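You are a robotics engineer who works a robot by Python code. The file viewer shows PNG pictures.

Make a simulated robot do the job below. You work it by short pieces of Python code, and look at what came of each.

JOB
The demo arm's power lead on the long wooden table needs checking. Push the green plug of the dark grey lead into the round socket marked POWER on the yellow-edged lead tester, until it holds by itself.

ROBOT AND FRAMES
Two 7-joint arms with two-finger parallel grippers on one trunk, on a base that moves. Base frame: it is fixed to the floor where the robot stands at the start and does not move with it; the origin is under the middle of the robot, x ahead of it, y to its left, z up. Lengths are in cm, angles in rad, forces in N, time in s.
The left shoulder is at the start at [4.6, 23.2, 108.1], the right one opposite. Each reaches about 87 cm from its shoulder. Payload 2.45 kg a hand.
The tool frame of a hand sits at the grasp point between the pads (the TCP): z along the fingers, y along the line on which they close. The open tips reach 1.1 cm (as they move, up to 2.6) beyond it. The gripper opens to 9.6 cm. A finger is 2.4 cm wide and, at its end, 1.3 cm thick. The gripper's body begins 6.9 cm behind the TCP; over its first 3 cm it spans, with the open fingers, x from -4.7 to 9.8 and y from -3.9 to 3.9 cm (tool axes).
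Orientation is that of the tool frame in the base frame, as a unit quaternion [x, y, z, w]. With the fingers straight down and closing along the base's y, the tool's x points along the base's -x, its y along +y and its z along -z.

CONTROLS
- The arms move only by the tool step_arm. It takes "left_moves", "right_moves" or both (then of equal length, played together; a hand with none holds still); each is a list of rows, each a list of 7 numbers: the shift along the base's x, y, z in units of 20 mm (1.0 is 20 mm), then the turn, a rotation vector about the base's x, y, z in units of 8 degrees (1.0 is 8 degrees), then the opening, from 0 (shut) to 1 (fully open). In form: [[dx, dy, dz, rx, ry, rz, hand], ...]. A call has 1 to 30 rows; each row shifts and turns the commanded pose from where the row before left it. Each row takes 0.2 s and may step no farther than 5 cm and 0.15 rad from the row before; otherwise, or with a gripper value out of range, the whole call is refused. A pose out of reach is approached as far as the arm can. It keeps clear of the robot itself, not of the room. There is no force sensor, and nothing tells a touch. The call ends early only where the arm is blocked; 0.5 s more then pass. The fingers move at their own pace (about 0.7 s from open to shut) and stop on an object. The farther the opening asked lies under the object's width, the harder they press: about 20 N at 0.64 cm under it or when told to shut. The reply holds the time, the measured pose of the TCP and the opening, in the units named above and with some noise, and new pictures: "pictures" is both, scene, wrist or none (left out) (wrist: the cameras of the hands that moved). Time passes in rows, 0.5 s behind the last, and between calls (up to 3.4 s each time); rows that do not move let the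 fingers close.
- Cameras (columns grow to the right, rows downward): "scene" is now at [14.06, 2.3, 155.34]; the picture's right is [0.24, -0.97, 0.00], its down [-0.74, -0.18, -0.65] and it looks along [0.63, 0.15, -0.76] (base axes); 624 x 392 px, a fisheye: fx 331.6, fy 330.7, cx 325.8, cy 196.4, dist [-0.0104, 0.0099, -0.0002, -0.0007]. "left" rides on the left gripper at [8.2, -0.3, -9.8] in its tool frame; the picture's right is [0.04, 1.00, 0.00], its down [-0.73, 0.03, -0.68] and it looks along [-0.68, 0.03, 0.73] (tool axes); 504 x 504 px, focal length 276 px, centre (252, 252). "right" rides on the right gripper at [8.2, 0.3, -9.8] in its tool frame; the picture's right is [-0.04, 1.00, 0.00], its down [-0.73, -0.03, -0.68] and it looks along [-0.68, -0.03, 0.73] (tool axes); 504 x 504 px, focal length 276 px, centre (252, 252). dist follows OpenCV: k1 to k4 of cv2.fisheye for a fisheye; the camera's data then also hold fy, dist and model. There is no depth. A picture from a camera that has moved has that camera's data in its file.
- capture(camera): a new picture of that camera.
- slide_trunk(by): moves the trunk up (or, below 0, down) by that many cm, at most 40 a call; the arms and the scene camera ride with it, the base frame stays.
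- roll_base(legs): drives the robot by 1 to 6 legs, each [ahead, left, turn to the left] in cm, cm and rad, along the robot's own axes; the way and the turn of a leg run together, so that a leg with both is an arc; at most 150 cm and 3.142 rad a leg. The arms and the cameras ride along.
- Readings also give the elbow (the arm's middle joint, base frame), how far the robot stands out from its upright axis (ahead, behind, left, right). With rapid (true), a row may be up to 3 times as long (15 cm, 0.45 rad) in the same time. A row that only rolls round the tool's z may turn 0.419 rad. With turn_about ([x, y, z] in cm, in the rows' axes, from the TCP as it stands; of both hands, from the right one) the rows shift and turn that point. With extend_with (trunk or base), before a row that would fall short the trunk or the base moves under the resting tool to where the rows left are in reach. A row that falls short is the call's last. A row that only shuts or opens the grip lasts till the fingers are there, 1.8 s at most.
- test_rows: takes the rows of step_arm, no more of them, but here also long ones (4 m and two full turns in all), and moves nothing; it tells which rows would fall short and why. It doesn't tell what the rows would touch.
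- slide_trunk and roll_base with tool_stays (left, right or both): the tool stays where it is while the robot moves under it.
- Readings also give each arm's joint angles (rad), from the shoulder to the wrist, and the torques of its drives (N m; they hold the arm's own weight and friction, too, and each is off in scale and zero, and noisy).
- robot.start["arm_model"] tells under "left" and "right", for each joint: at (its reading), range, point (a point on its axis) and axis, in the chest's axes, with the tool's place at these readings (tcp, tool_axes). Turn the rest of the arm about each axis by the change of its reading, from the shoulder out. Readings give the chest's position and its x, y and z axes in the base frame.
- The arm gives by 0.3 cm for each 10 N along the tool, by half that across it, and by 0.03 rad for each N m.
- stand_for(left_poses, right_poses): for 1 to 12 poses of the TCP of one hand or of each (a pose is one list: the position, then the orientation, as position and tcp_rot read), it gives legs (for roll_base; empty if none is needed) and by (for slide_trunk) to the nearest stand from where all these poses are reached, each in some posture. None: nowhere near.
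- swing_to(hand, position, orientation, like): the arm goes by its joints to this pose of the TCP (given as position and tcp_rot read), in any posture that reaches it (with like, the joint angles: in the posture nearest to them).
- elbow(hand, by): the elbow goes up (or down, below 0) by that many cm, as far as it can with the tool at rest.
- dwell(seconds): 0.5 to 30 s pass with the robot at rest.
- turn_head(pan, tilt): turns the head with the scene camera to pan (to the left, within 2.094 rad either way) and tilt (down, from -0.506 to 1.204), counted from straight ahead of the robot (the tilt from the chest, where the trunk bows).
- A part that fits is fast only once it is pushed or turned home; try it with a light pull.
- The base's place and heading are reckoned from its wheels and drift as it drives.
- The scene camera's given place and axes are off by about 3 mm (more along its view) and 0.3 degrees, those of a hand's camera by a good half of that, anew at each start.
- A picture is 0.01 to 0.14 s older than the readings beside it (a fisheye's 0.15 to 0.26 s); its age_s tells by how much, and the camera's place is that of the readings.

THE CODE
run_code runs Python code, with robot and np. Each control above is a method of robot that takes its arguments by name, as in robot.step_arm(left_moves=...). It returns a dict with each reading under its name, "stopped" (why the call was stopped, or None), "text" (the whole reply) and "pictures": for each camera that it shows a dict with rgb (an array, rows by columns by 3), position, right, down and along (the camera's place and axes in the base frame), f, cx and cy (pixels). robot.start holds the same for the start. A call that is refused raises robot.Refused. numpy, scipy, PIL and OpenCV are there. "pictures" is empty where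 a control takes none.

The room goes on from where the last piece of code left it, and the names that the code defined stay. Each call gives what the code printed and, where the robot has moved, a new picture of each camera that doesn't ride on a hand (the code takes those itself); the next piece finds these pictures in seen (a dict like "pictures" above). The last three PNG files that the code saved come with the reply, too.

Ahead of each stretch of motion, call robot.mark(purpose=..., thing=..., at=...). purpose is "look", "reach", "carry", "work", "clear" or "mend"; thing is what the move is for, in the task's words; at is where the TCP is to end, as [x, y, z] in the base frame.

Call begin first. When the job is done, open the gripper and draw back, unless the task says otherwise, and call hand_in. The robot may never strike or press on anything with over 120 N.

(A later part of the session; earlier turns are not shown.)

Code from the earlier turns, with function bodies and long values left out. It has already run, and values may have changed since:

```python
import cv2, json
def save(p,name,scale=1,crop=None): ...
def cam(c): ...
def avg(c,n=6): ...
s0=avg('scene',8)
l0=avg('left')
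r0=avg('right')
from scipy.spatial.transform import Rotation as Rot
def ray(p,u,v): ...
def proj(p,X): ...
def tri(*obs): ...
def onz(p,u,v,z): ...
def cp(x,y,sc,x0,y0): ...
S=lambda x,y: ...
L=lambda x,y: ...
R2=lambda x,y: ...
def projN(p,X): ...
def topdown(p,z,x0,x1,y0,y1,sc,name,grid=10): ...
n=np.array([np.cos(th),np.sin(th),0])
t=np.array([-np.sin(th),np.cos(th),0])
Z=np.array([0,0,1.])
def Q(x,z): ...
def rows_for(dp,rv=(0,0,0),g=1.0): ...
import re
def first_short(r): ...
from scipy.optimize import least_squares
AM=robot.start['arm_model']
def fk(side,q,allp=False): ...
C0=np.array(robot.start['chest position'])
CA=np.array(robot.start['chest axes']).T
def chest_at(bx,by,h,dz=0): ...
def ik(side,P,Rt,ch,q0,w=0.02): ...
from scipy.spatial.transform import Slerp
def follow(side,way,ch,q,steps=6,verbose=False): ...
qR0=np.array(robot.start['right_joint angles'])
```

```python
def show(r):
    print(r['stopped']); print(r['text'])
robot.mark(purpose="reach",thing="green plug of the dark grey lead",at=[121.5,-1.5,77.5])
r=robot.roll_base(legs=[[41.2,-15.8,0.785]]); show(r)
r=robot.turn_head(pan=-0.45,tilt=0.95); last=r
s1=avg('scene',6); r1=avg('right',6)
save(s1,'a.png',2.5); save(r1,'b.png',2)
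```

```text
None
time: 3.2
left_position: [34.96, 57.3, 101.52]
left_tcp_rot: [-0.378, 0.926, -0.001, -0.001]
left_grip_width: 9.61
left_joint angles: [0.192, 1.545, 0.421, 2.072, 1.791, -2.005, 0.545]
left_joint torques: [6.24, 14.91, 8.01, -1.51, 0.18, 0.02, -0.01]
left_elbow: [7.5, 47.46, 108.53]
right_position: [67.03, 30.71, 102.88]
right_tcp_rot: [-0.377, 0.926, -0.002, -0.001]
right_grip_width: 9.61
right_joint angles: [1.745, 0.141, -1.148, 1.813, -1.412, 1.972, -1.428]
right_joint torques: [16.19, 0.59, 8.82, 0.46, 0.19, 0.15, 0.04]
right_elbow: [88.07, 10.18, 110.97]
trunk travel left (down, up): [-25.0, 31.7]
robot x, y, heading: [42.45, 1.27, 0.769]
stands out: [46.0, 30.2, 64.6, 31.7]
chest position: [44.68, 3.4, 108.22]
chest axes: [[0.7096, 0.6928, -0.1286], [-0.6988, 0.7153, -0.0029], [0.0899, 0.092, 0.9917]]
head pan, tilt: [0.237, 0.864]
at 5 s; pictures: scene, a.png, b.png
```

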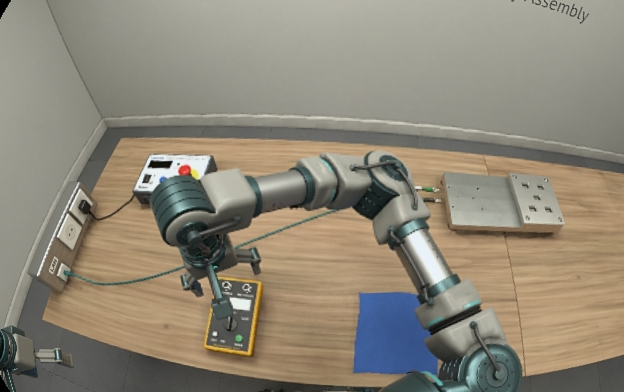

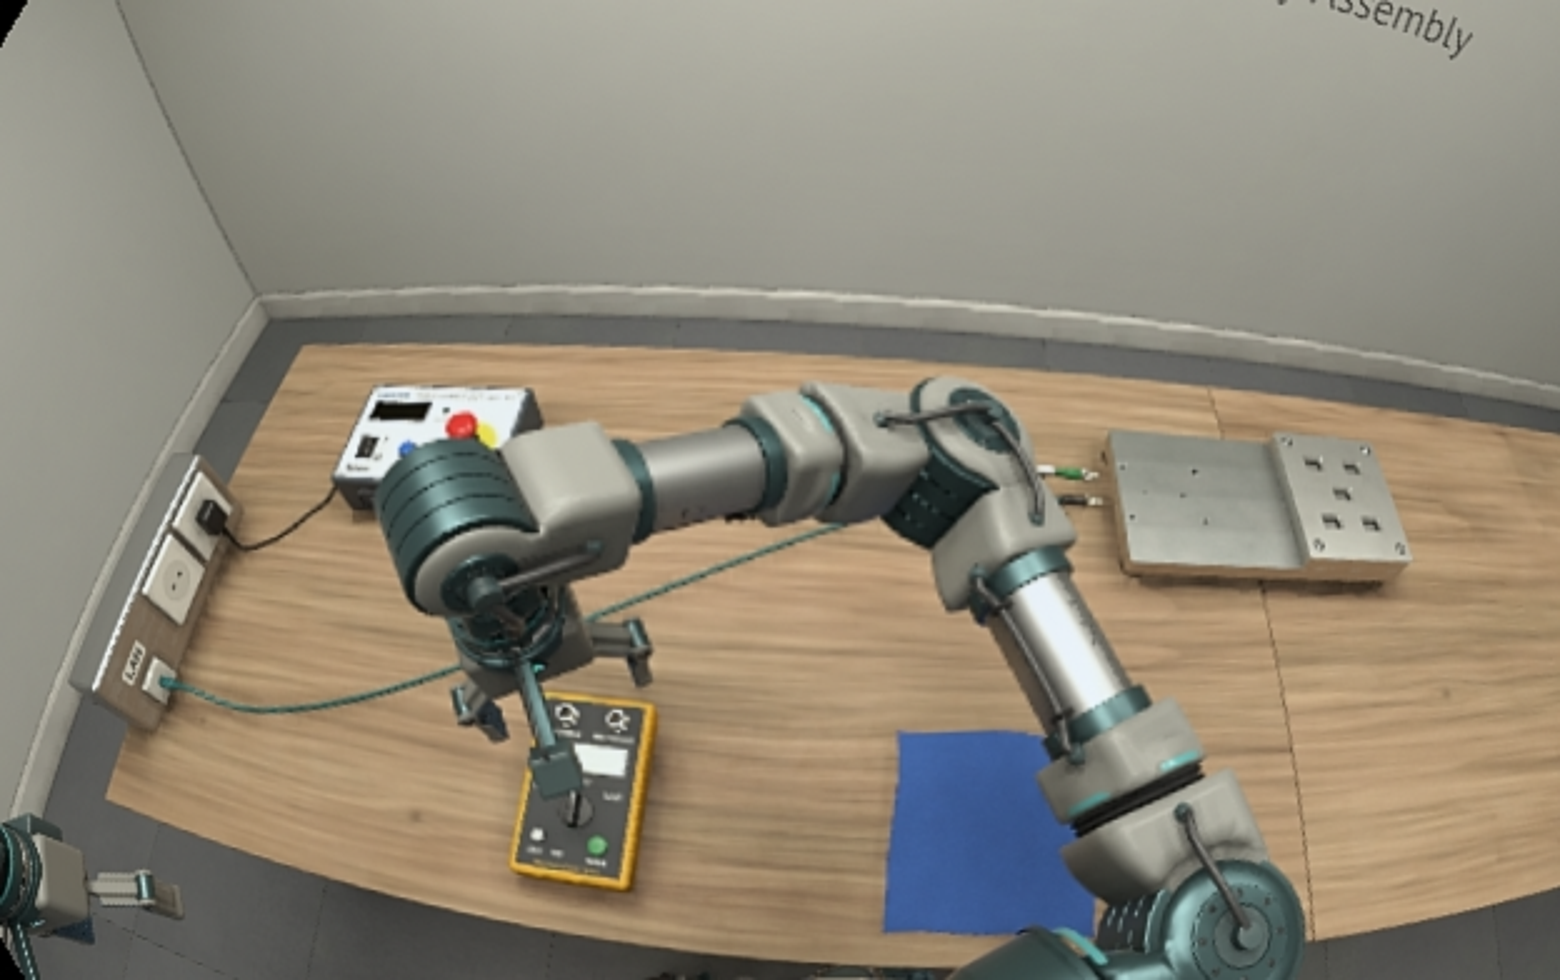

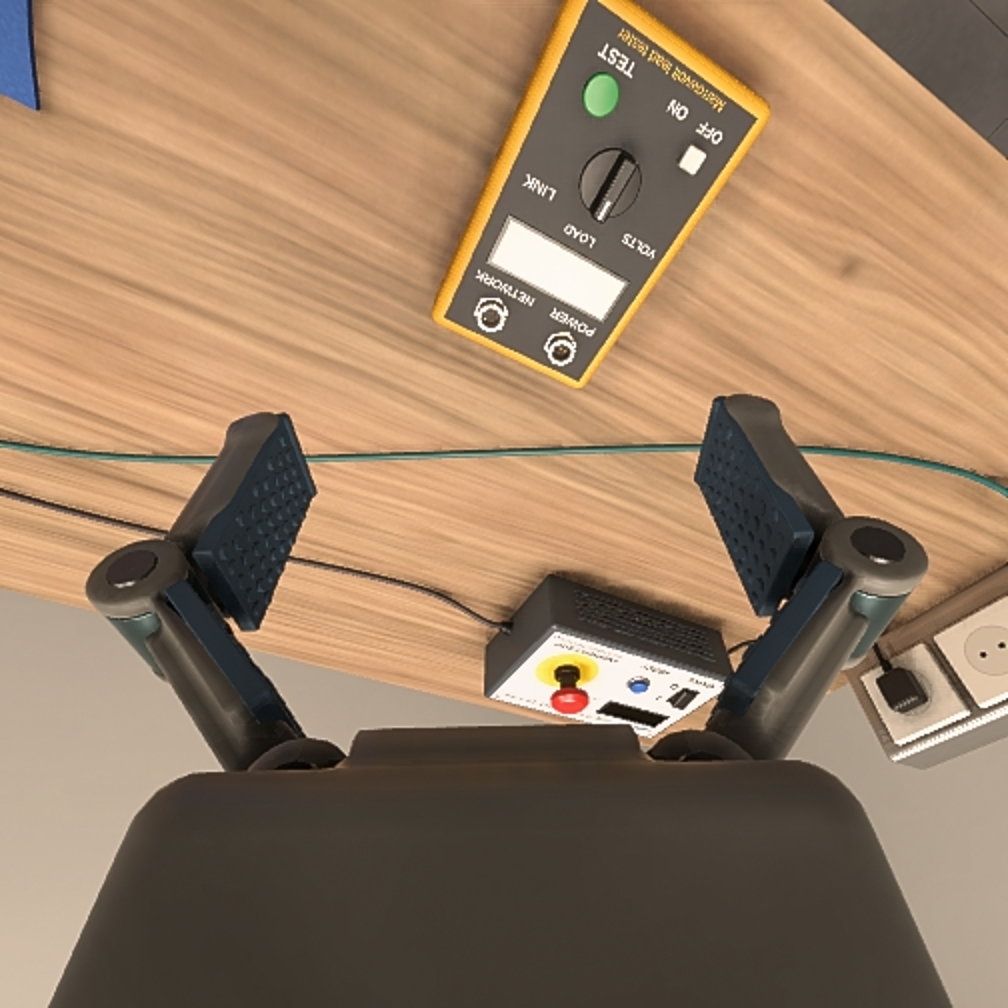

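```python
r1=avg('right',12)
save(r1,'a.png',12,(225,125,310,200)); save(s1,'b.png',14,(405,170,465,215)); save(s1,'c.png',10,(200,270,280,360))
print({k:v for k,v in s1.items() if k!='rgb'}); print({k:v for k,v in r1.items() if k!='rgb'})
```

```text
{'position': array([ 53.93,   8.35, 154.72]), 'right': array([ 0.3189, -0.9478,  0.0043]), 'down': array([-0.7712, -0.2621, -0.5801]), 'along': array([ 0.5509,  0.1817, -0.8145]), 'f': 331.6, 'cx': 325.8, 'cy': 196.4, 'fy': 330.7, 'dist': array([-0.0104,  0.0099, -0.0002, -0.0007]), 'model': 'fisheye', 'age_s': 0.195}
{'position': array([ 61.1 ,  25.27, 112.73]), 'right': array([-0.6707,  0.7417, -0.001 ]), 'down': array([0.5457, 0.4944, 0.6768]), 'along': array([ 0.5024,  0.4534, -0.7363]), 'f': 275.8, 'cx': 252.0, 'cy': 252.0, 'age_s': 0.036}
at 5 s; pictures: a.png, b.png, c.png
```

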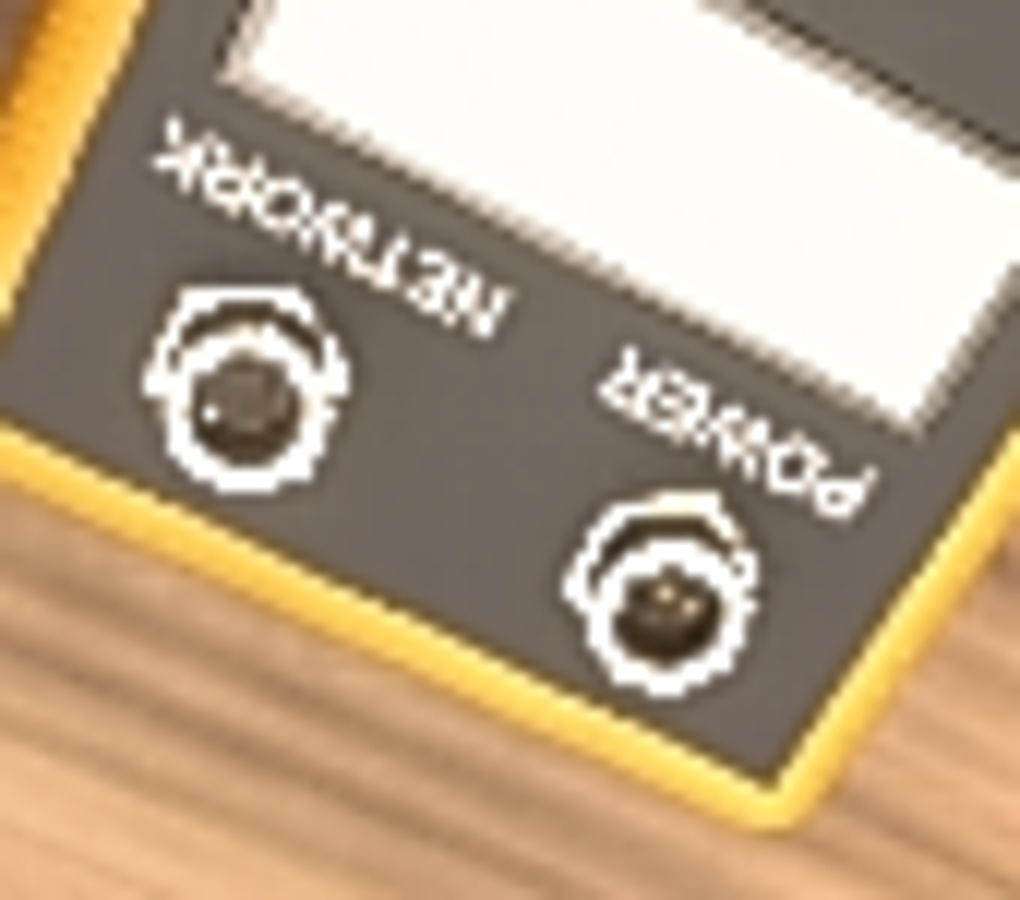

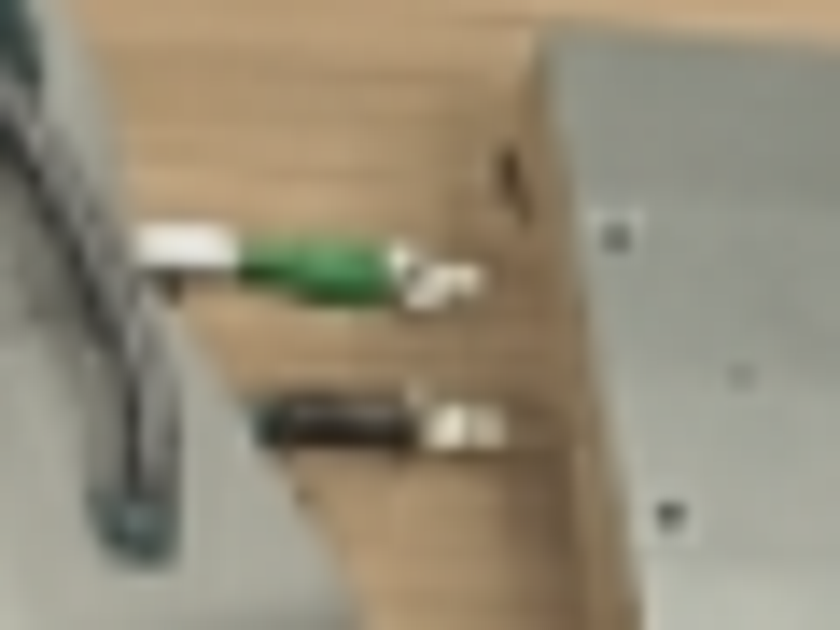

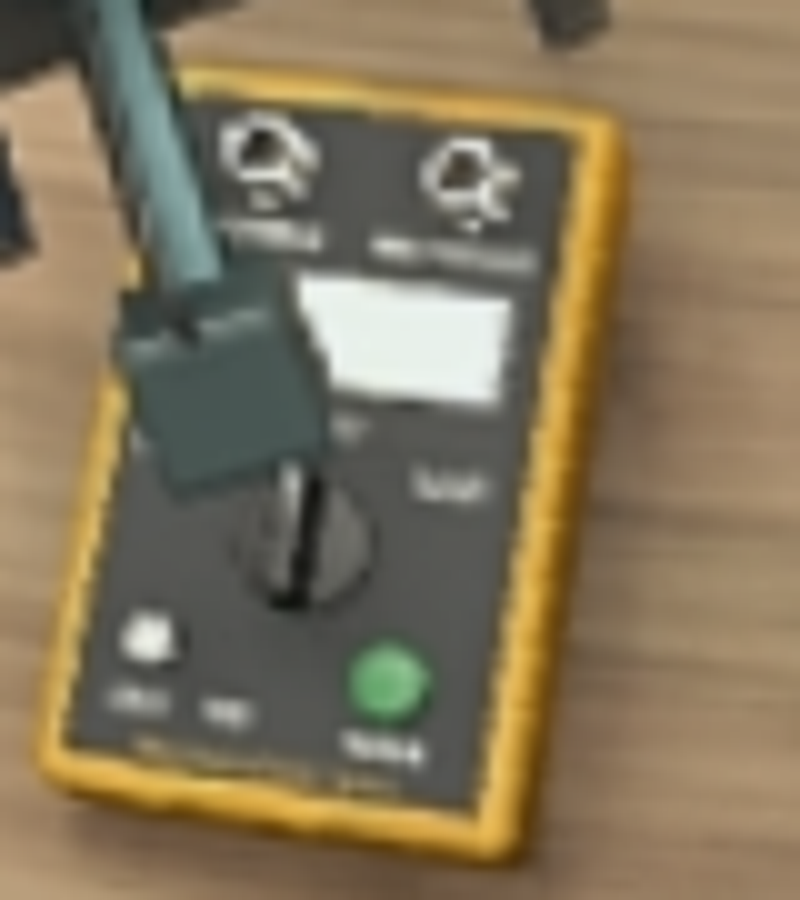

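```python
A_=lambda x,y:(r1,*cp(x,y,12,225,125)); C_=lambda x,y:(s1,*cp(x,y,10,200,270))
print('power',tri(A_(665,615),C_(258,150)), tri(A_(665,615),L(685,760)))
print('net',tri(A_(245,410),C_(460,175)), tri(A_(245,410),L(486,788)))
print('green',tri((r1,*cp(601,95,2,0,0)),C_(388,682)), tri((r1,*cp(601,95,2,0,0)),L(266,428),R2(852,480)))
for z in (74.5,75,75.5):
    print(z,[onz(s1,*cp(x,y,14,405,170),z).tolist() for x,y in ((135,245),(238,260),(390,275),(485,282))],'other',[onz(s1,*cp(x,y,14,405,170),z).tolist() for x,y in ((255,420),(420,424),(505,426))])
print(tri((s1,*cp(485,282,14,405,170)),(s0,*cp(487,298,10,360,100))))
def pose(r,s='right'): return np.array(r[s+'_position']),Rot.from_quat(r[s+'_tcp_rot'])
def mkrows(way,g0,g1,vmax=3.6,wmax=0.13,ease=True,nmin=1):
    # way: list of (P,R); smooth spline-like path through the way points
    from scipy.interpolate import PchipInterpolator, CubicSpline
    Ps=np.array([w[0] for w in way]); Rs=Rot.concatenate([w[1] for w in way])
    d=[max(np.linalg.norm(Ps[i+1]-Ps[i])/vmax,(Rs[i+1]*Rs[i].inv()).magnitude()/wmax,1e-3) for i in range(len(way)-1)]
    s=np.r_[0,np.cumsum(d)]; f=PchipInterpolator(s,Ps) if len(way)>2 else (lambda u:Ps[0]+(Ps[1]-Ps[0])*np.asarray(u)[:,None]/s[-1])
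    sl=Slerp(s,Rs); N=max(nmin,int(np.ceil(s[-1]))+(2 if ease and s[-1]>2 else 0))
    w=np.ones(N)
    if ease and N>4: w[0]=w[-1]=0.35; w[1]=w[-2]=0.75
    u=np.clip(np.r_[0,np.cumsum(w)]/w.sum()*s[-1],0,s[-1]); P=f(u); R=sl(u)
    return [rows_for(P[i+1]-P[i],(R[i+1]*R[i].inv()).as_rotvec(),g0+(g1-g0)*(i+1)/N) for i in range(N)]
P,R=pose(last)
aa=np.radians(15); Rg=Q(t,-Z*np.cos(aa)-t*np.sin(aa))
Ph=np.array([120.5,0.5,86.])
rows=mkrows([(P,R),(Ph,Rg)],1,0.5); print(len(rows))
print(robot.test_rows(right_moves=rows+[rows_for([0.5,-1,-8.7],g=0.5)])['text'])
```

```text
power (array([72.65, 41.5 , 75.18]), [0.28, 0.28]) (array([71.63, 39.82, 78.43]), [0.0, 0.0])
net (array([72.67, 34.56, 79.92]), [0.26, 0.26]) (array([72.97, 34.73, 78.5 ]), [0.01, 0.01])
green (array([60.54, 30.73, 81.51]), [0.07, 0.07]) (array([60.42, 31.36, 78.11]), [0.15, 0.07, 0.17])
74.5 [[120.46, 1.34, 74.5], [120.83, -1.02, 74.5], [121.6, -4.51, 74.5], [122.16, -6.72, 74.5]] other [[116.58, -2.06, 74.5], [117.71, -5.73, 74.5], [118.3, -7.65, 74.5]]
75 [[120.04, 1.39, 75.0], [120.42, -0.96, 75.0], [121.18, -4.43, 75.0], [121.73, -6.62, 75.0]] other [[116.19, -2.0, 75.0], [117.31, -5.64, 75.0], [117.89, -7.55, 75.0]]
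75.5 [[119.63, 1.43, 75.5], [120.0, -0.9, 75.5], [120.76, -4.35, 75.5], [121.31, -6.53, 75.5]] other [[115.8, -1.93, 75.5], [116.91, -5.55, 75.5], [117.49, -7.45, 75.5]]
(array([119.88,  -5.81,  76.95]), [0.45, 0.45])
20
every row is in reach
at 5 s; pictures: scene
```

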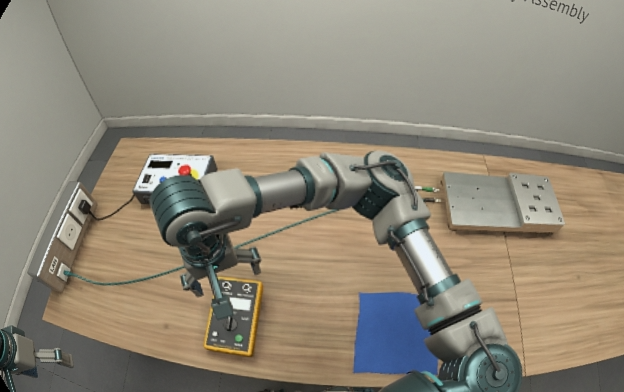

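```python
Ph=np.array([120.2,-0.3,84.7])
rows=mkrows([(P,R),(Ph,Rg)],1,0.34)
robot.mark(purpose="reach",thing="green plug of the dark grey lead",at=[120.7,-2.2,77.2])
r=robot.step_arm(right_moves=rows,pictures="none"); last=r; show(r)
r2=avg('right',10); save(r2,'a.png',2)
u,v=proj(r2,[120.8,-2.7,75]); print(u,v)
save(r2,'b.png',7,(int(u)-70,int(v)-70,int(u)+70,int(v)+70)); print(int(u)-70,int(v)-70)
```

```text
None
time: 9.8
left_position: [34.9, 57.26, 101.63]
left_tcp_rot: [-0.377, 0.926, -0.001, -0.001]
left_grip_width: 9.61
left_joint angles: [0.199, 1.543, 0.428, 2.065, 1.796, -2.016, 0.541]
left_joint torques: [6.48, 14.59, 8.19, -1.74, 0.12, -0.06, -0.05]
left_elbow: [7.88, 47.79, 108.2]
right_position: [120.23, -0.33, 84.86]
right_tcp_rot: [0.605, 0.785, -0.081, 0.104]
right_grip_width: 3.25
right_joint angles: [1.759, 1.026, -1.752, 1.141, -1.703, 1.616, -0.939]
right_joint torques: [17.73, -0.94, 8.73, -0.31, -0.09, 0.34, 0.05]
right_elbow: [95.99, -18.38, 108.18]
right joints allow a turn about the tool's z of: [3.84, -1.92]
trunk travel left (down, up): [-25.0, 31.7]
robot x, y, heading: [42.45, 1.27, 0.769]
stands out: [62.4, 30.1, 64.3, 58.4]
chest position: [44.94, 3.37, 107.88]
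chest axes: [[0.7089, 0.6926, -0.1335], [-0.6988, 0.7153, 0.0], [0.0955, 0.0933, 0.991]]
head pan, tilt: [-0.449, 0.949]
248.98512975991034 143.70476408742425
178 73
at 10 s; pictures: scene, a.png, b.png
```

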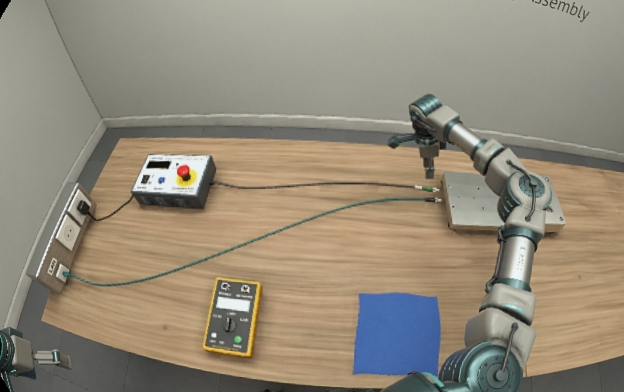

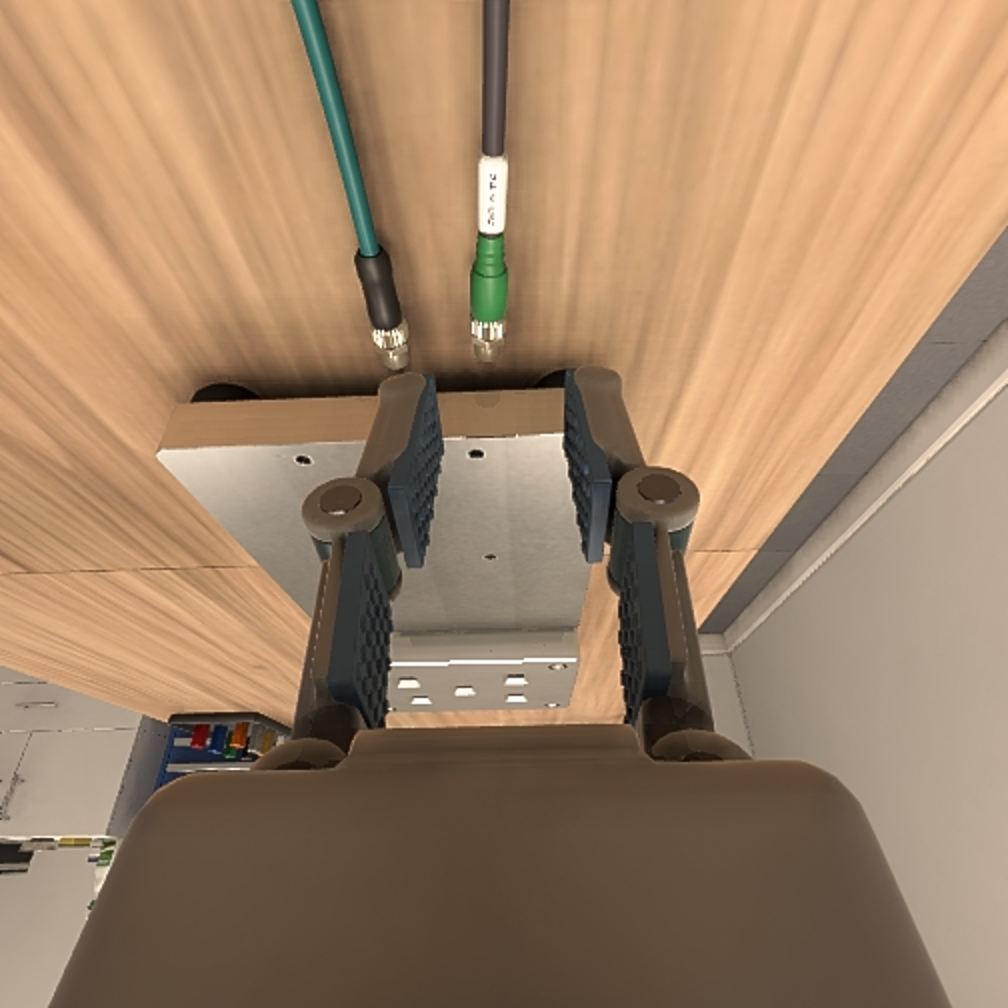

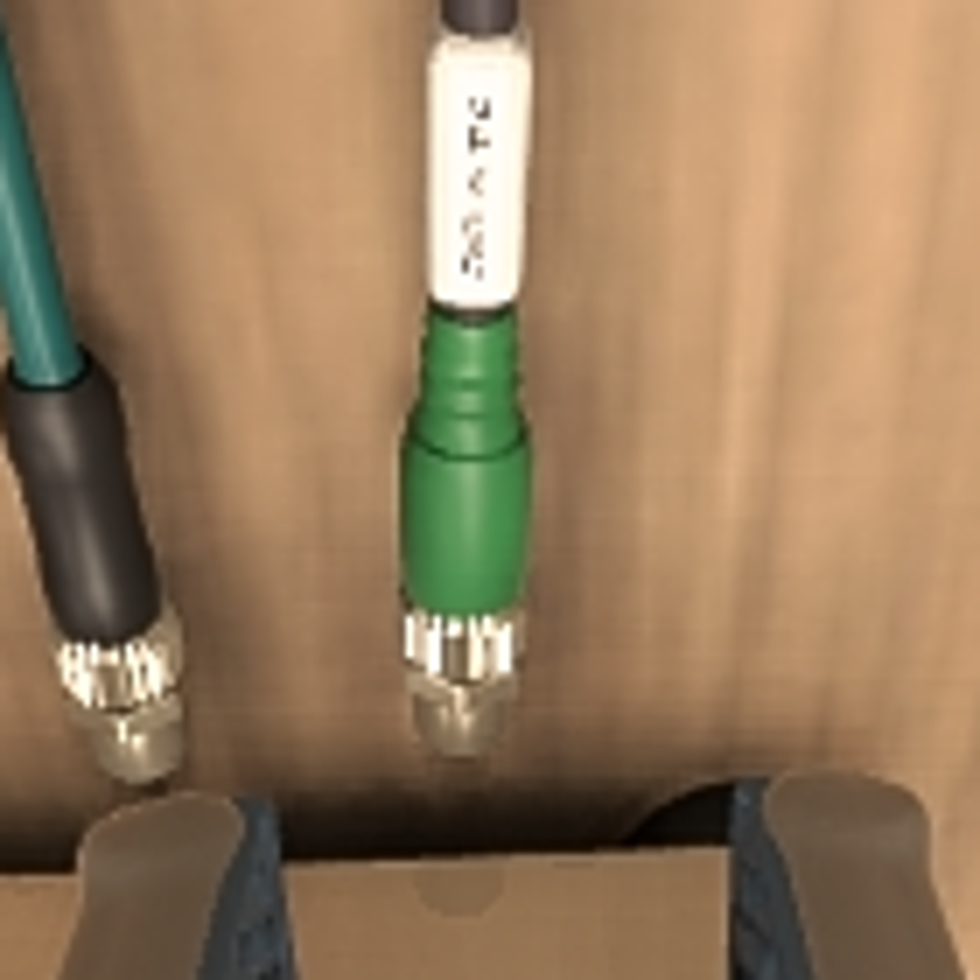

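```python
save(r2,'a.png',7,(180,170,330,300))
B_=lambda x,y:(r2,*cp(x,y,7,178,73))
for z in (74.5,75,75.5):
    pts=[onz(*B_(x,y),z) for x,y in ((480,10),(473,300),(466,430),(462,595),(461,665),(458,735))]
    print(z,[(round(p@n,2),round(p@t,2)) for p in pts], 'w',np.linalg.norm(onz(*B_(400,500),z)-onz(*B_(531,500),z)).round(2),np.linalg.norm(onz(*B_(420,720),z)-onz(*B_(500,720),z)).round(2))
    pts=[onz(*B_(x,y),z) for x,y in ((50,370),(110,620),(138,755))]
    print('  other',[(round(p@n,2),round(p@t,2)) for p in pts])
P,R=pose(last); print(P@n,P@t)
s2=avg('scene',6); save(s2,'b.png',12,(385,130,465,215))
```

```text
74.5 [(np.float64(116.04), np.float64(-29.42)), (np.float64(115.81), np.float64(-32.01)), (np.float64(115.65), np.float64(-33.41)), (np.float64(115.47), np.float64(-35.48)), (np.float64(115.4), np.float64(-36.46)), (np.float64(115.29), np.float64(-37.53))] w 1.39 0.96
  other [(np.float64(111.56), np.float64(-32.54)), (np.float64(111.47), np.float64(-35.61)), (np.float64(111.36), np.float64(-37.65))]
75 [(np.float64(116.05), np.float64(-29.18)), (np.float64(115.83), np.float64(-31.7)), (np.float64(115.68), np.float64(-33.07)), (np.float64(115.51), np.float64(-35.07)), (np.float64(115.43), np.float64(-36.03)), (np.float64(115.32), np.float64(-37.07))] w 1.35 0.93
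  other [(np.float64(111.7), np.float64(-32.22)), (np.float64(111.62), np.float64(-35.21)), (np.float64(111.5), np.float64(-37.19))]
75.5 [(np.float64(116.06), np.float64(-28.95)), (np.float64(115.85), np.float64(-31.39)), (np.float64(115.7), np.float64(-32.72)), (np.float64(115.54), np.float64(-34.66)), (np.float64(115.46), np.float64(-35.6)), (np.float64(115.36), np.float64(-36.6))] w 1.31 0.91
  other [(np.float64(111.84), np.float64(-31.89)), (np.float64(111.76), np.float64(-34.8)), (np.float64(111.65), np.float64(-36.72))]
116.04785180985085 -31.436569315351463
at 10 s; pictures: a.png, b.png
```

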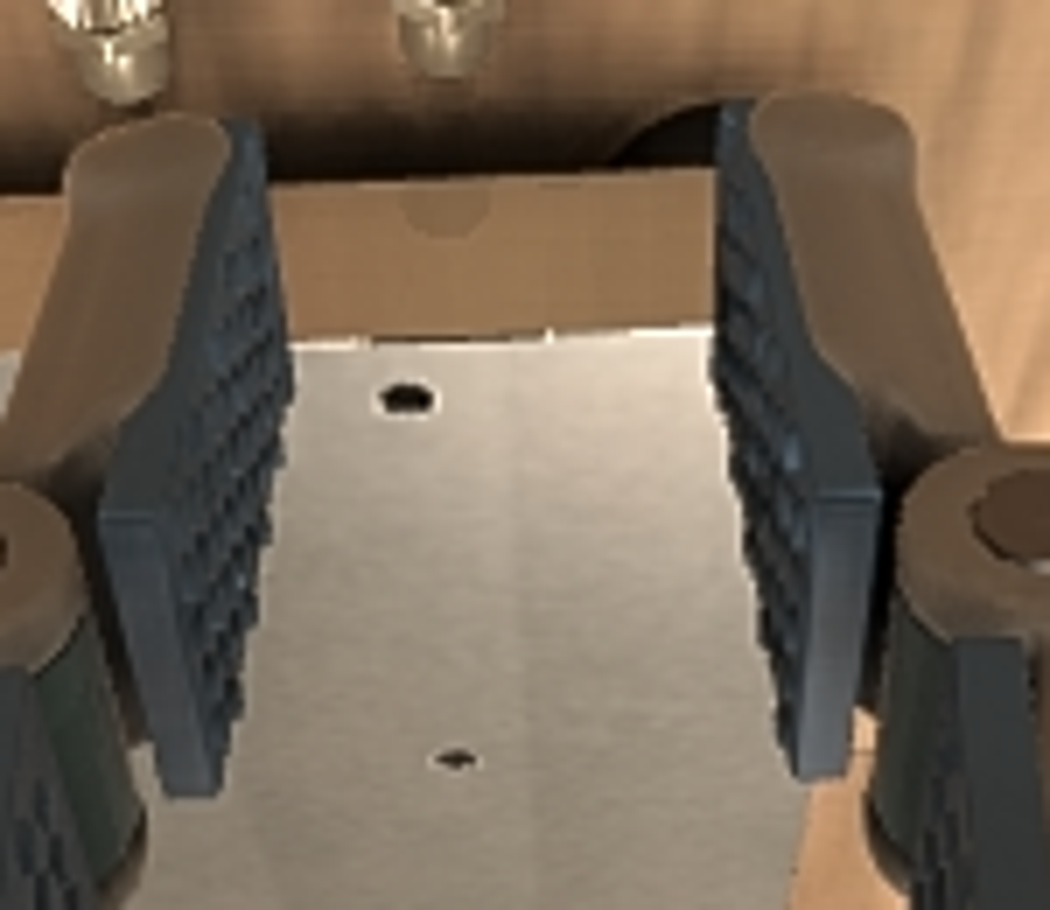

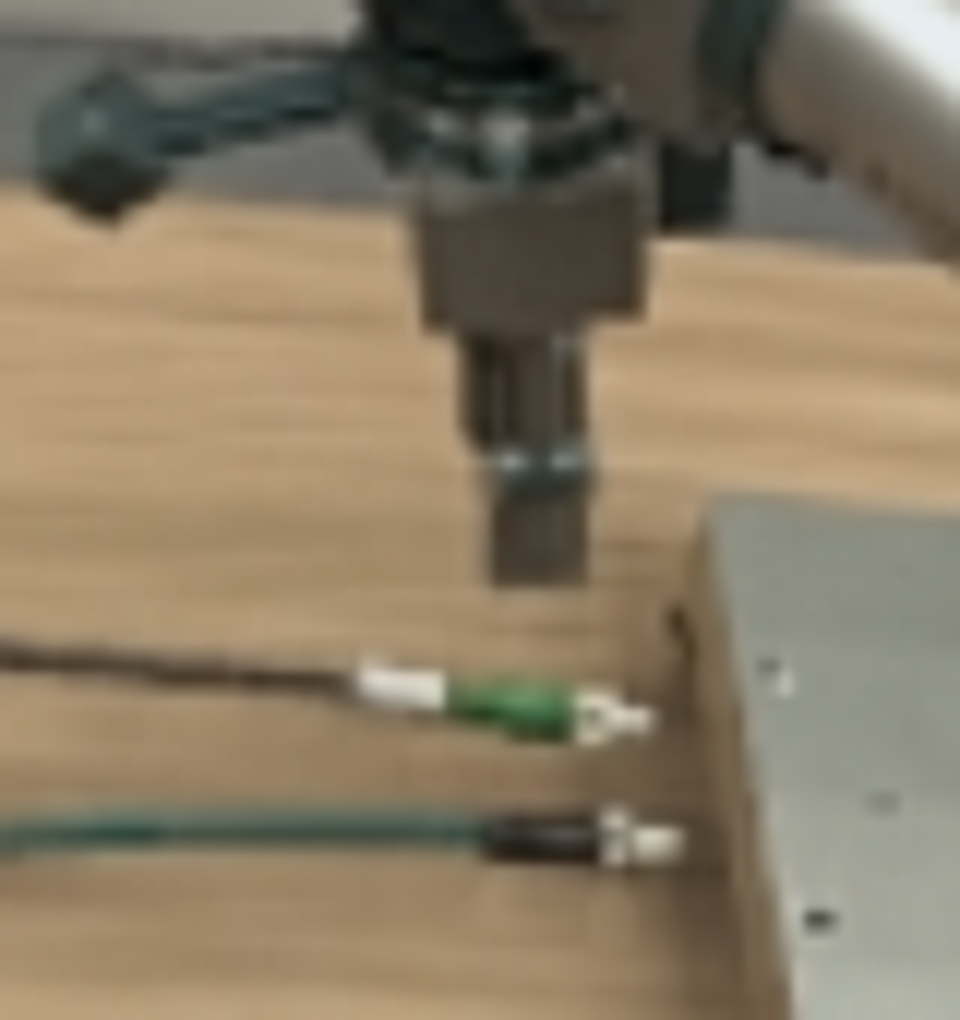

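```python
def toolcam(p,P,R):
    q=dict(p); Ri=R.inv()
    q['position']=Ri.apply(p['position']-P)
    for k in('right','down','along'): q[k]=Ri.apply(p[k])
    return q
TC=toolcam(r2,P,R); print({k:v for k,v in TC.items() if k!='rgb'})
def pair(p,a,b,w):
    o,da=ray(p,*a); o,db=ray(p,*b)
    s=np.linalg.lstsq(np.c_[-da,db],np.array([0,w,0.]),rcond=None)[0]
    return (o+da*s[0]).round(2),(o+db*s[1]).round(2)
F=lambda x,y:cp(x,y,7,180,170)
for w in (3.25,3.4):
  for a,b in (((262,125),(720,105)),((295,385),(712,370)),((160,518),(815,497)),((222,795),(795,778))):
    print(w,pair(TC,F(*a),F(*b),w))
# open fingers (r1)
G=lambda x,y:cp(x,y,2,0,0)
for a,b in (((289,415),(713,399)),((317,491),(695,477)),((213,553),(794,535)),((258,629),(757,613))):
    print(pair(TC,G(*a),G(*b),9.61))
S2=lambda x,y:(s2,*cp(x,y,12,385,130))
for a,b in ((S2(445,695),B_(473,300)),(S2(575,712),B_(462,595)),(S2(655,718),B_(458,735)),(S2(480,838),B_(50,370)),(S2(600,840),B_(110,620))):
    print(tri(a,b))
```

```text
{'position': array([ 8.0457972 ,  0.43613843, -9.83560525]), 'right': array([-0.03850352,  0.99929112, -0.0022432 ]), 'down': array([-0.73264359, -0.02974379, -0.67989442]), 'along': array([-0.6794264, -0.0245545,  0.7333216]), 'f': 275.8, 'cx': 252.0, 'cy': 252.0, 'age_s': 0.041}
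3.25 (array([ 1.15, -1.55,  2.42]), array([1.17, 1.7 , 2.43]))
3.25 (array([-1.03, -1.55,  2.24]), array([-1.02,  1.7 ,  2.25]))
3.25 (array([ 1.8 , -1.52, -2.58]), array([ 1.8 ,  1.73, -2.58]))
3.25 (array([-0.26, -1.49, -2.62]), array([-0.25,  1.76, -2.61]))
3.4 (array([ 0.83, -1.64,  2.99]), array([0.85, 1.76, 3.  ]))
3.4 (array([-1.45, -1.64,  2.8 ]), array([-1.44,  1.76,  2.81]))
3.4 (array([ 1.51, -1.61, -2.25]), array([ 1.52,  1.79, -2.25]))
3.4 (array([-0.64, -1.58, -2.29]), array([-0.64,  1.82, -2.28]))
(array([ 1.18, -4.75,  0.82]), array([1.2 , 4.86, 0.84]))
(array([-1.11, -4.71,  0.78]), array([-1.06,  4.9 ,  0.82]))
(array([ 1.37, -4.7 , -3.6 ]), array([ 1.39,  4.91, -3.58]))
(array([-0.82, -4.7 , -3.6 ]), array([-0.78,  4.91, -3.54]))
(array([120.16,  -0.66,  75.27]), [0.18, 0.18])
(array([120.78,  -4.1 ,  75.16]), [0.24, 0.24])
(array([121.19,  -6.18,  75.16]), [0.34, 0.34])
(array([116.27,  -2.33,  74.98]), [0.1, 0.1])
(array([117.04,  -5.3 ,  75.07]), [0.22, 0.22])
at 10 s; pictures: none, as the robot has not moved
```

```python
def edges(p,v,u0,u1,score):
    row=score(p['rgb'][v,u0:u1].astype(float)); lo=np.median(np.r_[row[:2],row[-2:]]); hi=np.percentile(row,75); thr=(lo+hi)/2
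    i=np.where(row>thr)[0]; a,b=i[0],i[-1]
    return u0+a-(row[a]-thr)/(row[a]-row[a-1]), u0+b+(row[b]-thr)/(row[b]-row[b+1])
gs=lambda c:c[:,1]-c[:,0]
cs=[]
for v in range(120,160,2):
    a,b=edges(r2,v,229,260,gs); c=onz(r2,(a+b)/2,v,75.1); w=np.linalg.norm(onz(r2,a,v,75.1)-onz(r2,b,v,75.1)); print(v,round(a,2),round(b,2),round(c@n,2),round(c@t,2),round(w,2)); cs.append((c@t,c@n))
cs=np.array(cs); k=np.polyfit(cs[:,0],cs[:,1],1); print(k,np.degrees(np.arctan(k[0])))
```

```text
120 238.4 251.51 115.81 -31.96 0.87
122 238.17 251.47 115.8 -32.1 0.89
124 238.07 251.49 115.78 -32.24 0.91
126 237.9 251.49 115.77 -32.4 0.92
128 237.82 251.42 115.75 -32.55 0.92
130 237.34 251.54 115.73 -32.7 0.98
132 236.75 251.93 115.71 -32.85 1.05
134 236.26 252.53 115.71 -33.0 1.14
136 235.7 253.1 115.7 -33.16 1.22
138 235.34 253.4 115.69 -33.32 1.28
140 235.24 253.41 115.68 -33.48 1.3
142 235.24 253.38 115.66 -33.64 1.3
144 235.3 253.27 115.65 -33.8 1.3
146 235.33 253.15 115.64 -33.98 1.3
148 235.37 253.03 115.62 -34.15 1.29
150 235.42 252.85 115.61 -34.32 1.28
152 235.53 252.63 115.59 -34.49 1.27
154 235.67 252.39 115.57 -34.67 1.25
156 235.73 252.1 115.56 -34.86 1.24
158 236.34 251.35 115.54 -35.04 1.14
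[8.47466190e-02 1.18511937e+02] 4.844049088362865
at 10 s; pictures: none, as the robot has not moved
```

```python
def readavg(side='right',N=12):
    # pose of the hand from averaged camera data (no motion)
    p=avg(side,N); return p
ph=np.radians(4.8); back=t*np.cos(ph)+n*np.sin(ph)   # from the nose toward the lead
aa=np.radians(8); Rg=Q(back,-Z*np.cos(aa)-back*np.sin(aa))
plug=115.64*n-33.95*t+75.1*Z
Pg=plug-Rg.apply([0,0,2.05]); print(Pg)
cmdP,cmdR=Ph.copy(),Q(t,-Z*np.cos(np.radians(15))-t*np.sin(np.radians(15)))
r2=avg('right',20)
P1=Pg-Rg.apply([0,0,2.8])
rows=mkrows([(cmdP,cmdR),(P1,Rg)],0.34,0.30,vmax=1.6,wmax=0.06,ease=False); print(len(rows))
r=robot.step_arm(right_moves=rows,pictures="none"); last=r; show(r); cmdP,cmdR=P1,Rg
print(P1,Rg.as_quat())
r3=avg('right',20); save(r3,'a.png',2)
u,v=proj(r3,plug); print(u,v)
save(r3,'b.png',7,(int(u)-70,int(v)-70,int(u)+70,int(v)+70)); print(int(u)-70,int(v)-70)
```

```text
[120.436046    -2.58255164  77.13004954]
4
None
time: 11.1
left_position: [34.9, 57.23, 101.65]
left_tcp_rot: [-0.378, 0.926, -0.001, -0.001]
left_grip_width: 9.61
left_joint angles: [0.199, 1.545, 0.428, 2.065, 1.796, -2.016, 0.541]
left_joint torques: [6.44, 14.89, 8.09, -1.48, 0.07, -0.02, -0.07]
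left_elbow: [7.88, 47.79, 108.2]
right_position: [120.41, -2.16, 80.07]
right_tcp_rot: [0.638, 0.767, -0.046, 0.053]
right_grip_width: 2.93
right_joint angles: [1.653, 1.087, -1.716, 1.121, -1.621, 1.475, -0.935]
right_joint torques: [15.59, 0.57, 8.39, 0.12, 0.08, 0.12, 0.05]
right_elbow: [95.8, -19.96, 106.14]
right joints allow a turn about the tool's z of: [3.84, -1.92]
trunk travel left (down, up): [-24.6, 32.1]
robot x, y, heading: [42.45, 1.27, 0.769]
stands out: [61.4, 30.1, 64.2, 60.6]
chest position: [44.94, 3.34, 107.88]
chest axes: [[0.7088, 0.6927, -0.1333], [-0.6989, 0.7152, 0.0002], [0.0955, 0.093, 0.9911]]
head pan, tilt: [-0.449, 0.949]
[120.36703879  -2.19902569  79.90280013] [ 0.63988709  0.76529638 -0.04474526  0.05351474]
251.2717983652737 181.45222896200846
181 111
at 11 s; pictures: scene, a.png, b.png
```

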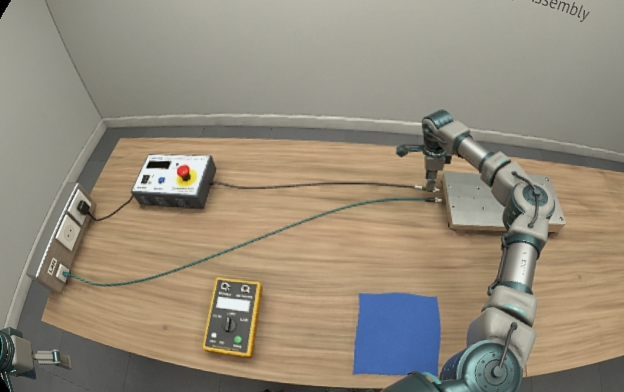

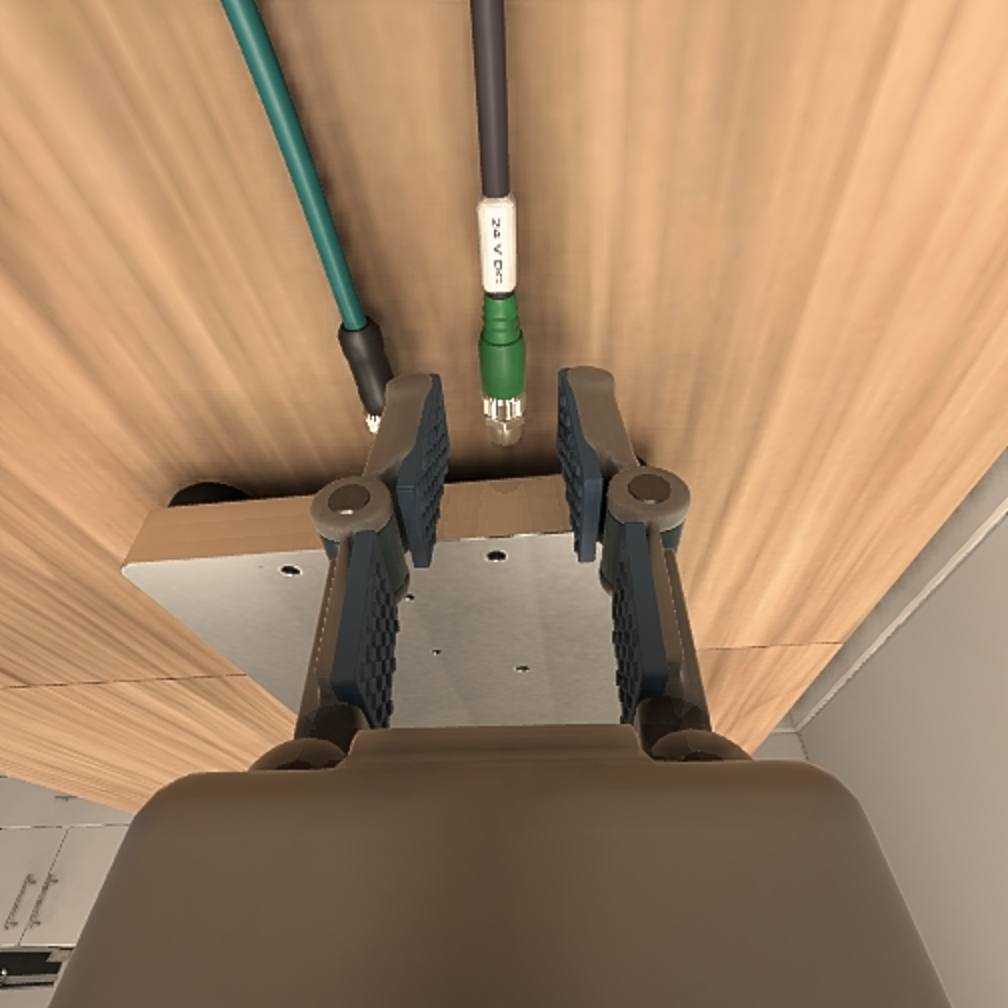

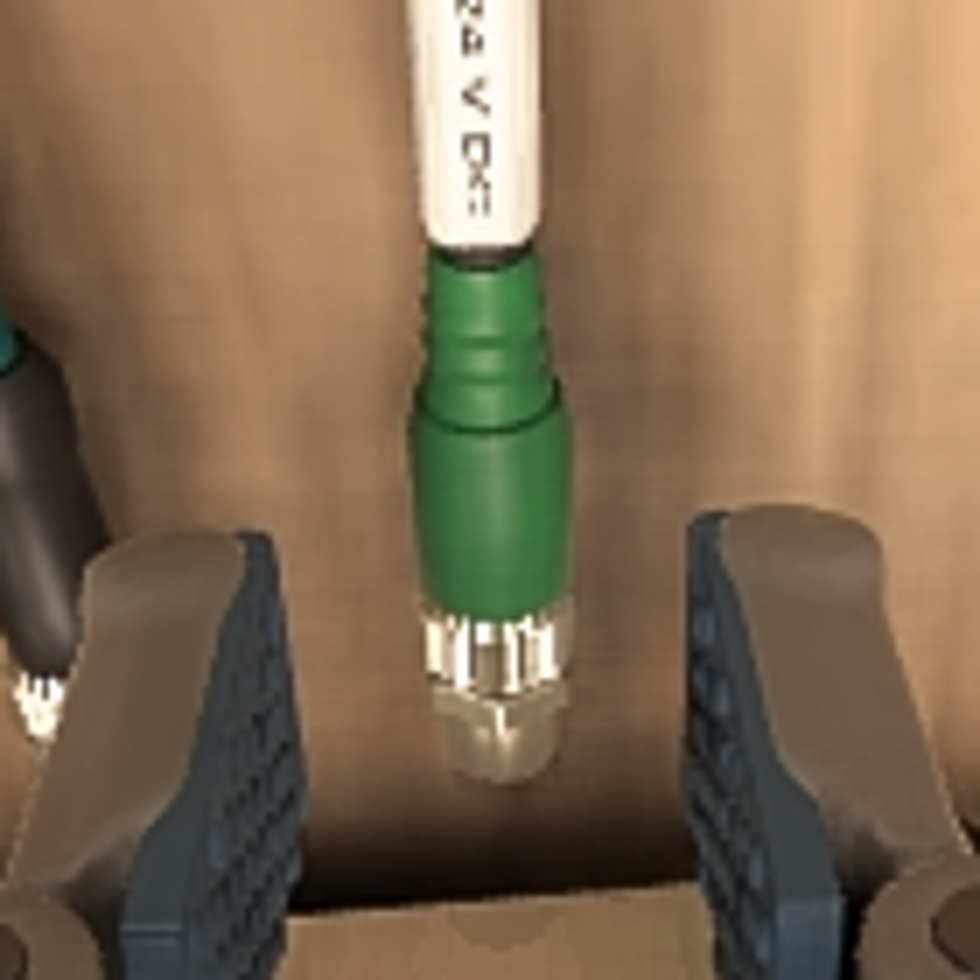

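```python
B3=lambda x,y:(r3,*cp(x,y,7,181,111))
for nm,a,b in (('relief top',(470,322),(483,268)),('body rear top',(466,459),(487,432)),('body front top',(461,616),(493,622)),('nut top',(460,684),(497,700)),('tip',(458,757),(502,785)),('"2"',(479,108),(468,5)),('V',(478,182),(476,95))):
    X,e=tri(B_(*a),B3(*b)); print(nm,X,e,round(X@n,2),round(X@t,2))
# plane sweep on the table texture
from scipy.ndimage import gaussian_filter
def hp(p):
    g=np.log(p['rgb'].astype(np.float32).mean(2)+10); return gaussian_filter(g,0.8)-gaussian_filter(g,6)
h2,h3=hp(r2),hp(r3)
def ncc(z,nr,tr,off=(0,0)):
    N_,T_=np.meshgrid(np.arange(*nr,0.08),np.arange(*tr,0.15))
    X=N_[...,None]*n+T_[...,None]*t+z*Z
    a=cv2.remap(h2,*[k.astype(np.float32) for k in projN(r2,X)],cv2.INTER_LINEAR)
    b=cv2.remap(h3,*[k.astype(np.float32) for k in projN(r3,X+off[0]*n+off[1]*t)],cv2.INTER_LINEAR)
    return np.corrcoef(a.ravel(),b.ravel())[0,1]
for nr in ((104,109),(119,127)):
    zs=np.arange(73,76,0.05); c=[ncc(z,nr,(-34,-26)) for z in zs]; print(nr,zs[np.argmax(c)],max(c))
best=max((ncc(z,(104,109),(-34,-26),(o,0))+ncc(z,(119,127),(-34,-26),(o,0)),z,o) for z in np.arange(73.5,75.5,0.05) for o in np.arange(-0.15,0.16,0.03)); print(best)
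for v in range(156,200,3):
    a,b=edges(r3,v,235,268,gs); c=onz(r3,(a+b)/2,v,75.1); w=np.linalg.norm(onz(r3,a,v,75.1)-onz(r3,b,v,75.1)); print(v,round(a,2),round(b,2),round(c@n,2),round(c@t,2),round(w,2))
```

```text
relief top [120.1   -0.81  75.09] [0.0, 0.0] 115.8 -31.87
body rear top [120.29  -1.95  75.53] [0.0, 0.0] 115.69 -33.02
body front top [120.57  -3.6   75.82] [0.01, 0.01] 115.53 -34.68
nut top [120.73  -4.49  75.82] [0.0, 0.0] 115.45 -35.58
tip [120.95  -5.72  75.62] [0.01, 0.01] 115.35 -36.83
"2" [119.74   1.3   75.46] [0.02, 0.02] 116.0 -29.74
V [119.86   0.71  75.49] [0.01, 0.01] 115.96 -30.34
(104, 109) 74.14999999999993 0.9663964842016286
(119, 127) 73.69999999999996 0.9512338411668698
(np.float64(1.924390169613896), np.float64(74.04999999999997), np.float64(-0.03))
156 241.71 258.09 115.77 -32.28 0.89
159 241.6 258.5 115.75 -32.46 0.93
162 241.67 258.55 115.73 -32.65 0.93
165 241.3 259.39 115.72 -32.84 1.01
168 240.51 260.52 115.71 -33.03 1.13
171 239.72 261.65 115.69 -33.24 1.25
174 239.53 261.86 115.67 -33.43 1.29
177 239.74 261.77 115.64 -33.64 1.28
180 239.96 261.75 115.63 -33.85 1.28
183 240.24 261.74 115.61 -34.06 1.28
186 240.48 261.74 115.59 -34.27 1.28
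189 240.81 261.65 115.57 -34.5 1.27
192 241.26 261.51 115.55 -34.73 1.24
195 241.97 260.76 115.52 -34.96 1.16
198 244.06 258.44 115.49 -35.19 0.91
at 11 s; pictures: none, as the robot has not moved
```

```python
plug=115.57*n-34.1*t+74.8*Z
Pg=plug-Rg.apply([0,0,2.08])-np.array([0.04,0.04,0.15]); print(Pg)
robot.mark(purpose="reach",thing="green plug of the dark grey lead",at=list(Pg.round(1)))
d=Pg-cmdP
rows=[rows_for(d*f,g=0.30) for f in (0.35,0.35,0.2,0.1)]
r=robot.step_arm(right_moves=rows,pictures="none"); last=r; show(r); cmdP=Pg
r4=avg('right',12)
save(r4,'b.png',7,(182,150,322,290))
h2,h3=hp(r3),hp(r4); ra,rb=r2,r3; r2,r3=r3,r4
best=max((ncc(z,(105,109.5),(-34,-27),(o,0))+ncc(z,(119,125),(-34,-27),(o,0)),z,o) for z in np.arange(73.5,75.0,0.05) for o in np.arange(-0.15,0.16,0.03)); print(best)
r2,r3=ra,rb
```

```text
[120.36651468  -2.78144864  76.70975758]
None
time: 12.3
left_position: [34.91, 57.24, 101.64]
left_tcp_rot: [-0.377, 0.926, 0.0, -0.001]
left_grip_width: 9.61
left_joint angles: [0.199, 1.545, 0.428, 2.065, 1.796, -2.016, 0.541]
left_joint torques: [6.53, 14.67, 8.18, -1.73, 0.11, -0.05, -0.04]
left_elbow: [7.88, 47.79, 108.2]
right_position: [120.44, -2.83, 76.83]
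right_tcp_rot: [0.637, 0.767, -0.046, 0.054]
right_grip_width: 2.93
right_joint angles: [1.588, 1.082, -1.719, 1.096, -1.62, 1.407, -0.944]
right_joint torques: [16.64, 2.01, 8.71, 0.59, -0.2, 0.35, 0.15]
right_elbow: [95.47, -19.74, 105.12]
right joints allow a turn about the tool's z of: [3.84, -1.92]
trunk travel left (down, up): [-24.6, 32.1]
robot x, y, heading: [42.45, 1.27, 0.769]
stands out: [61.0, 30.1, 64.2, 61.1]
chest position: [44.94, 3.35, 107.88]
chest axes: [[0.7089, 0.6926, -0.1334], [-0.6988, 0.7153, 0.0002], [0.0956, 0.0931, 0.9911]]
head pan, tilt: [-0.449, 0.949]
(np.float64(1.876245549943673), np.float64(73.99999999999997), np.float64(-0.03))
at 12 s; pictures: scene, b.png
```

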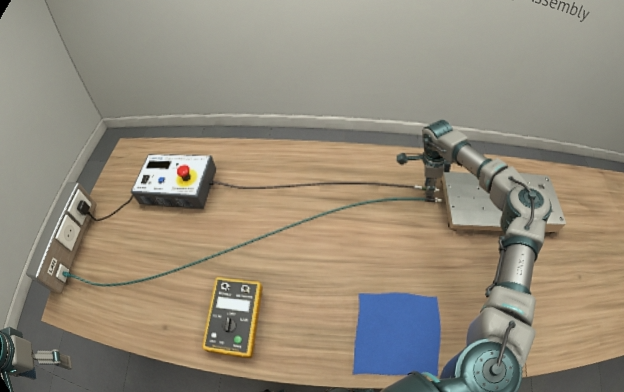

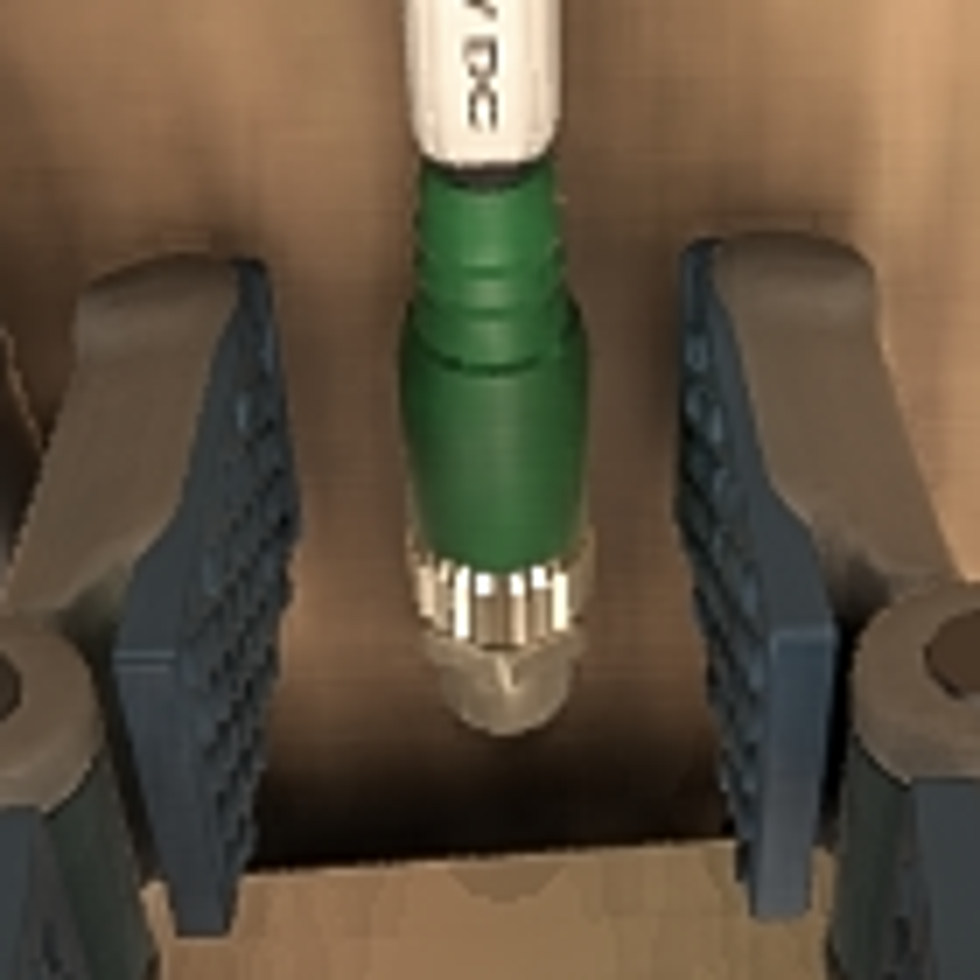

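```python
d=0.2*back-0.04*Z
r=robot.step_arm(right_moves=[rows_for(d,g=0.24),rows_for([0,0,0],g=0.0)],pictures="none"); last=r; show(r); cmdP=cmdP+d
r5=avg('right',12)
save(r5,'b.png',7,(182,150,322,290))
```

```text
None
time: 13.2
left_position: [34.91, 57.24, 101.64]
left_tcp_rot: [-0.377, 0.926, 0.0, -0.001]
left_grip_width: 9.61
left_joint angles: [0.199, 1.545, 0.428, 2.065, 1.796, -2.016, 0.541]
left_joint torques: [6.62, 14.59, 8.33, -1.57, 0.09, -0.05, -0.06]
left_elbow: [7.88, 47.79, 108.2]
right_position: [120.37, -2.71, 76.77]
right_tcp_rot: [0.638, 0.767, -0.044, 0.056]
right_grip_width: 1.41
right_joint angles: [1.588, 1.082, -1.719, 1.108, -1.625, 1.403, -0.932]
right_joint torques: [16.47, 1.59, 8.49, 0.75, 0.05, 0.16, 0.09]
right_elbow: [95.79, -19.89, 104.92]
right joints allow a turn about the tool's z of: [3.84, -1.92]
trunk travel left (down, up): [-24.6, 32.1]
robot x, y, heading: [42.45, 1.27, 0.769]
stands out: [61.0, 30.1, 64.2, 60.8]
chest position: [44.94, 3.35, 107.88]
chest axes: [[0.7089, 0.6926, -0.1334], [-0.6988, 0.7153, 0.0002], [0.0956, 0.0931, 0.9911]]
head pan, tilt: [-0.449, 0.949]
at 13 s; pictures: scene, b.png
```

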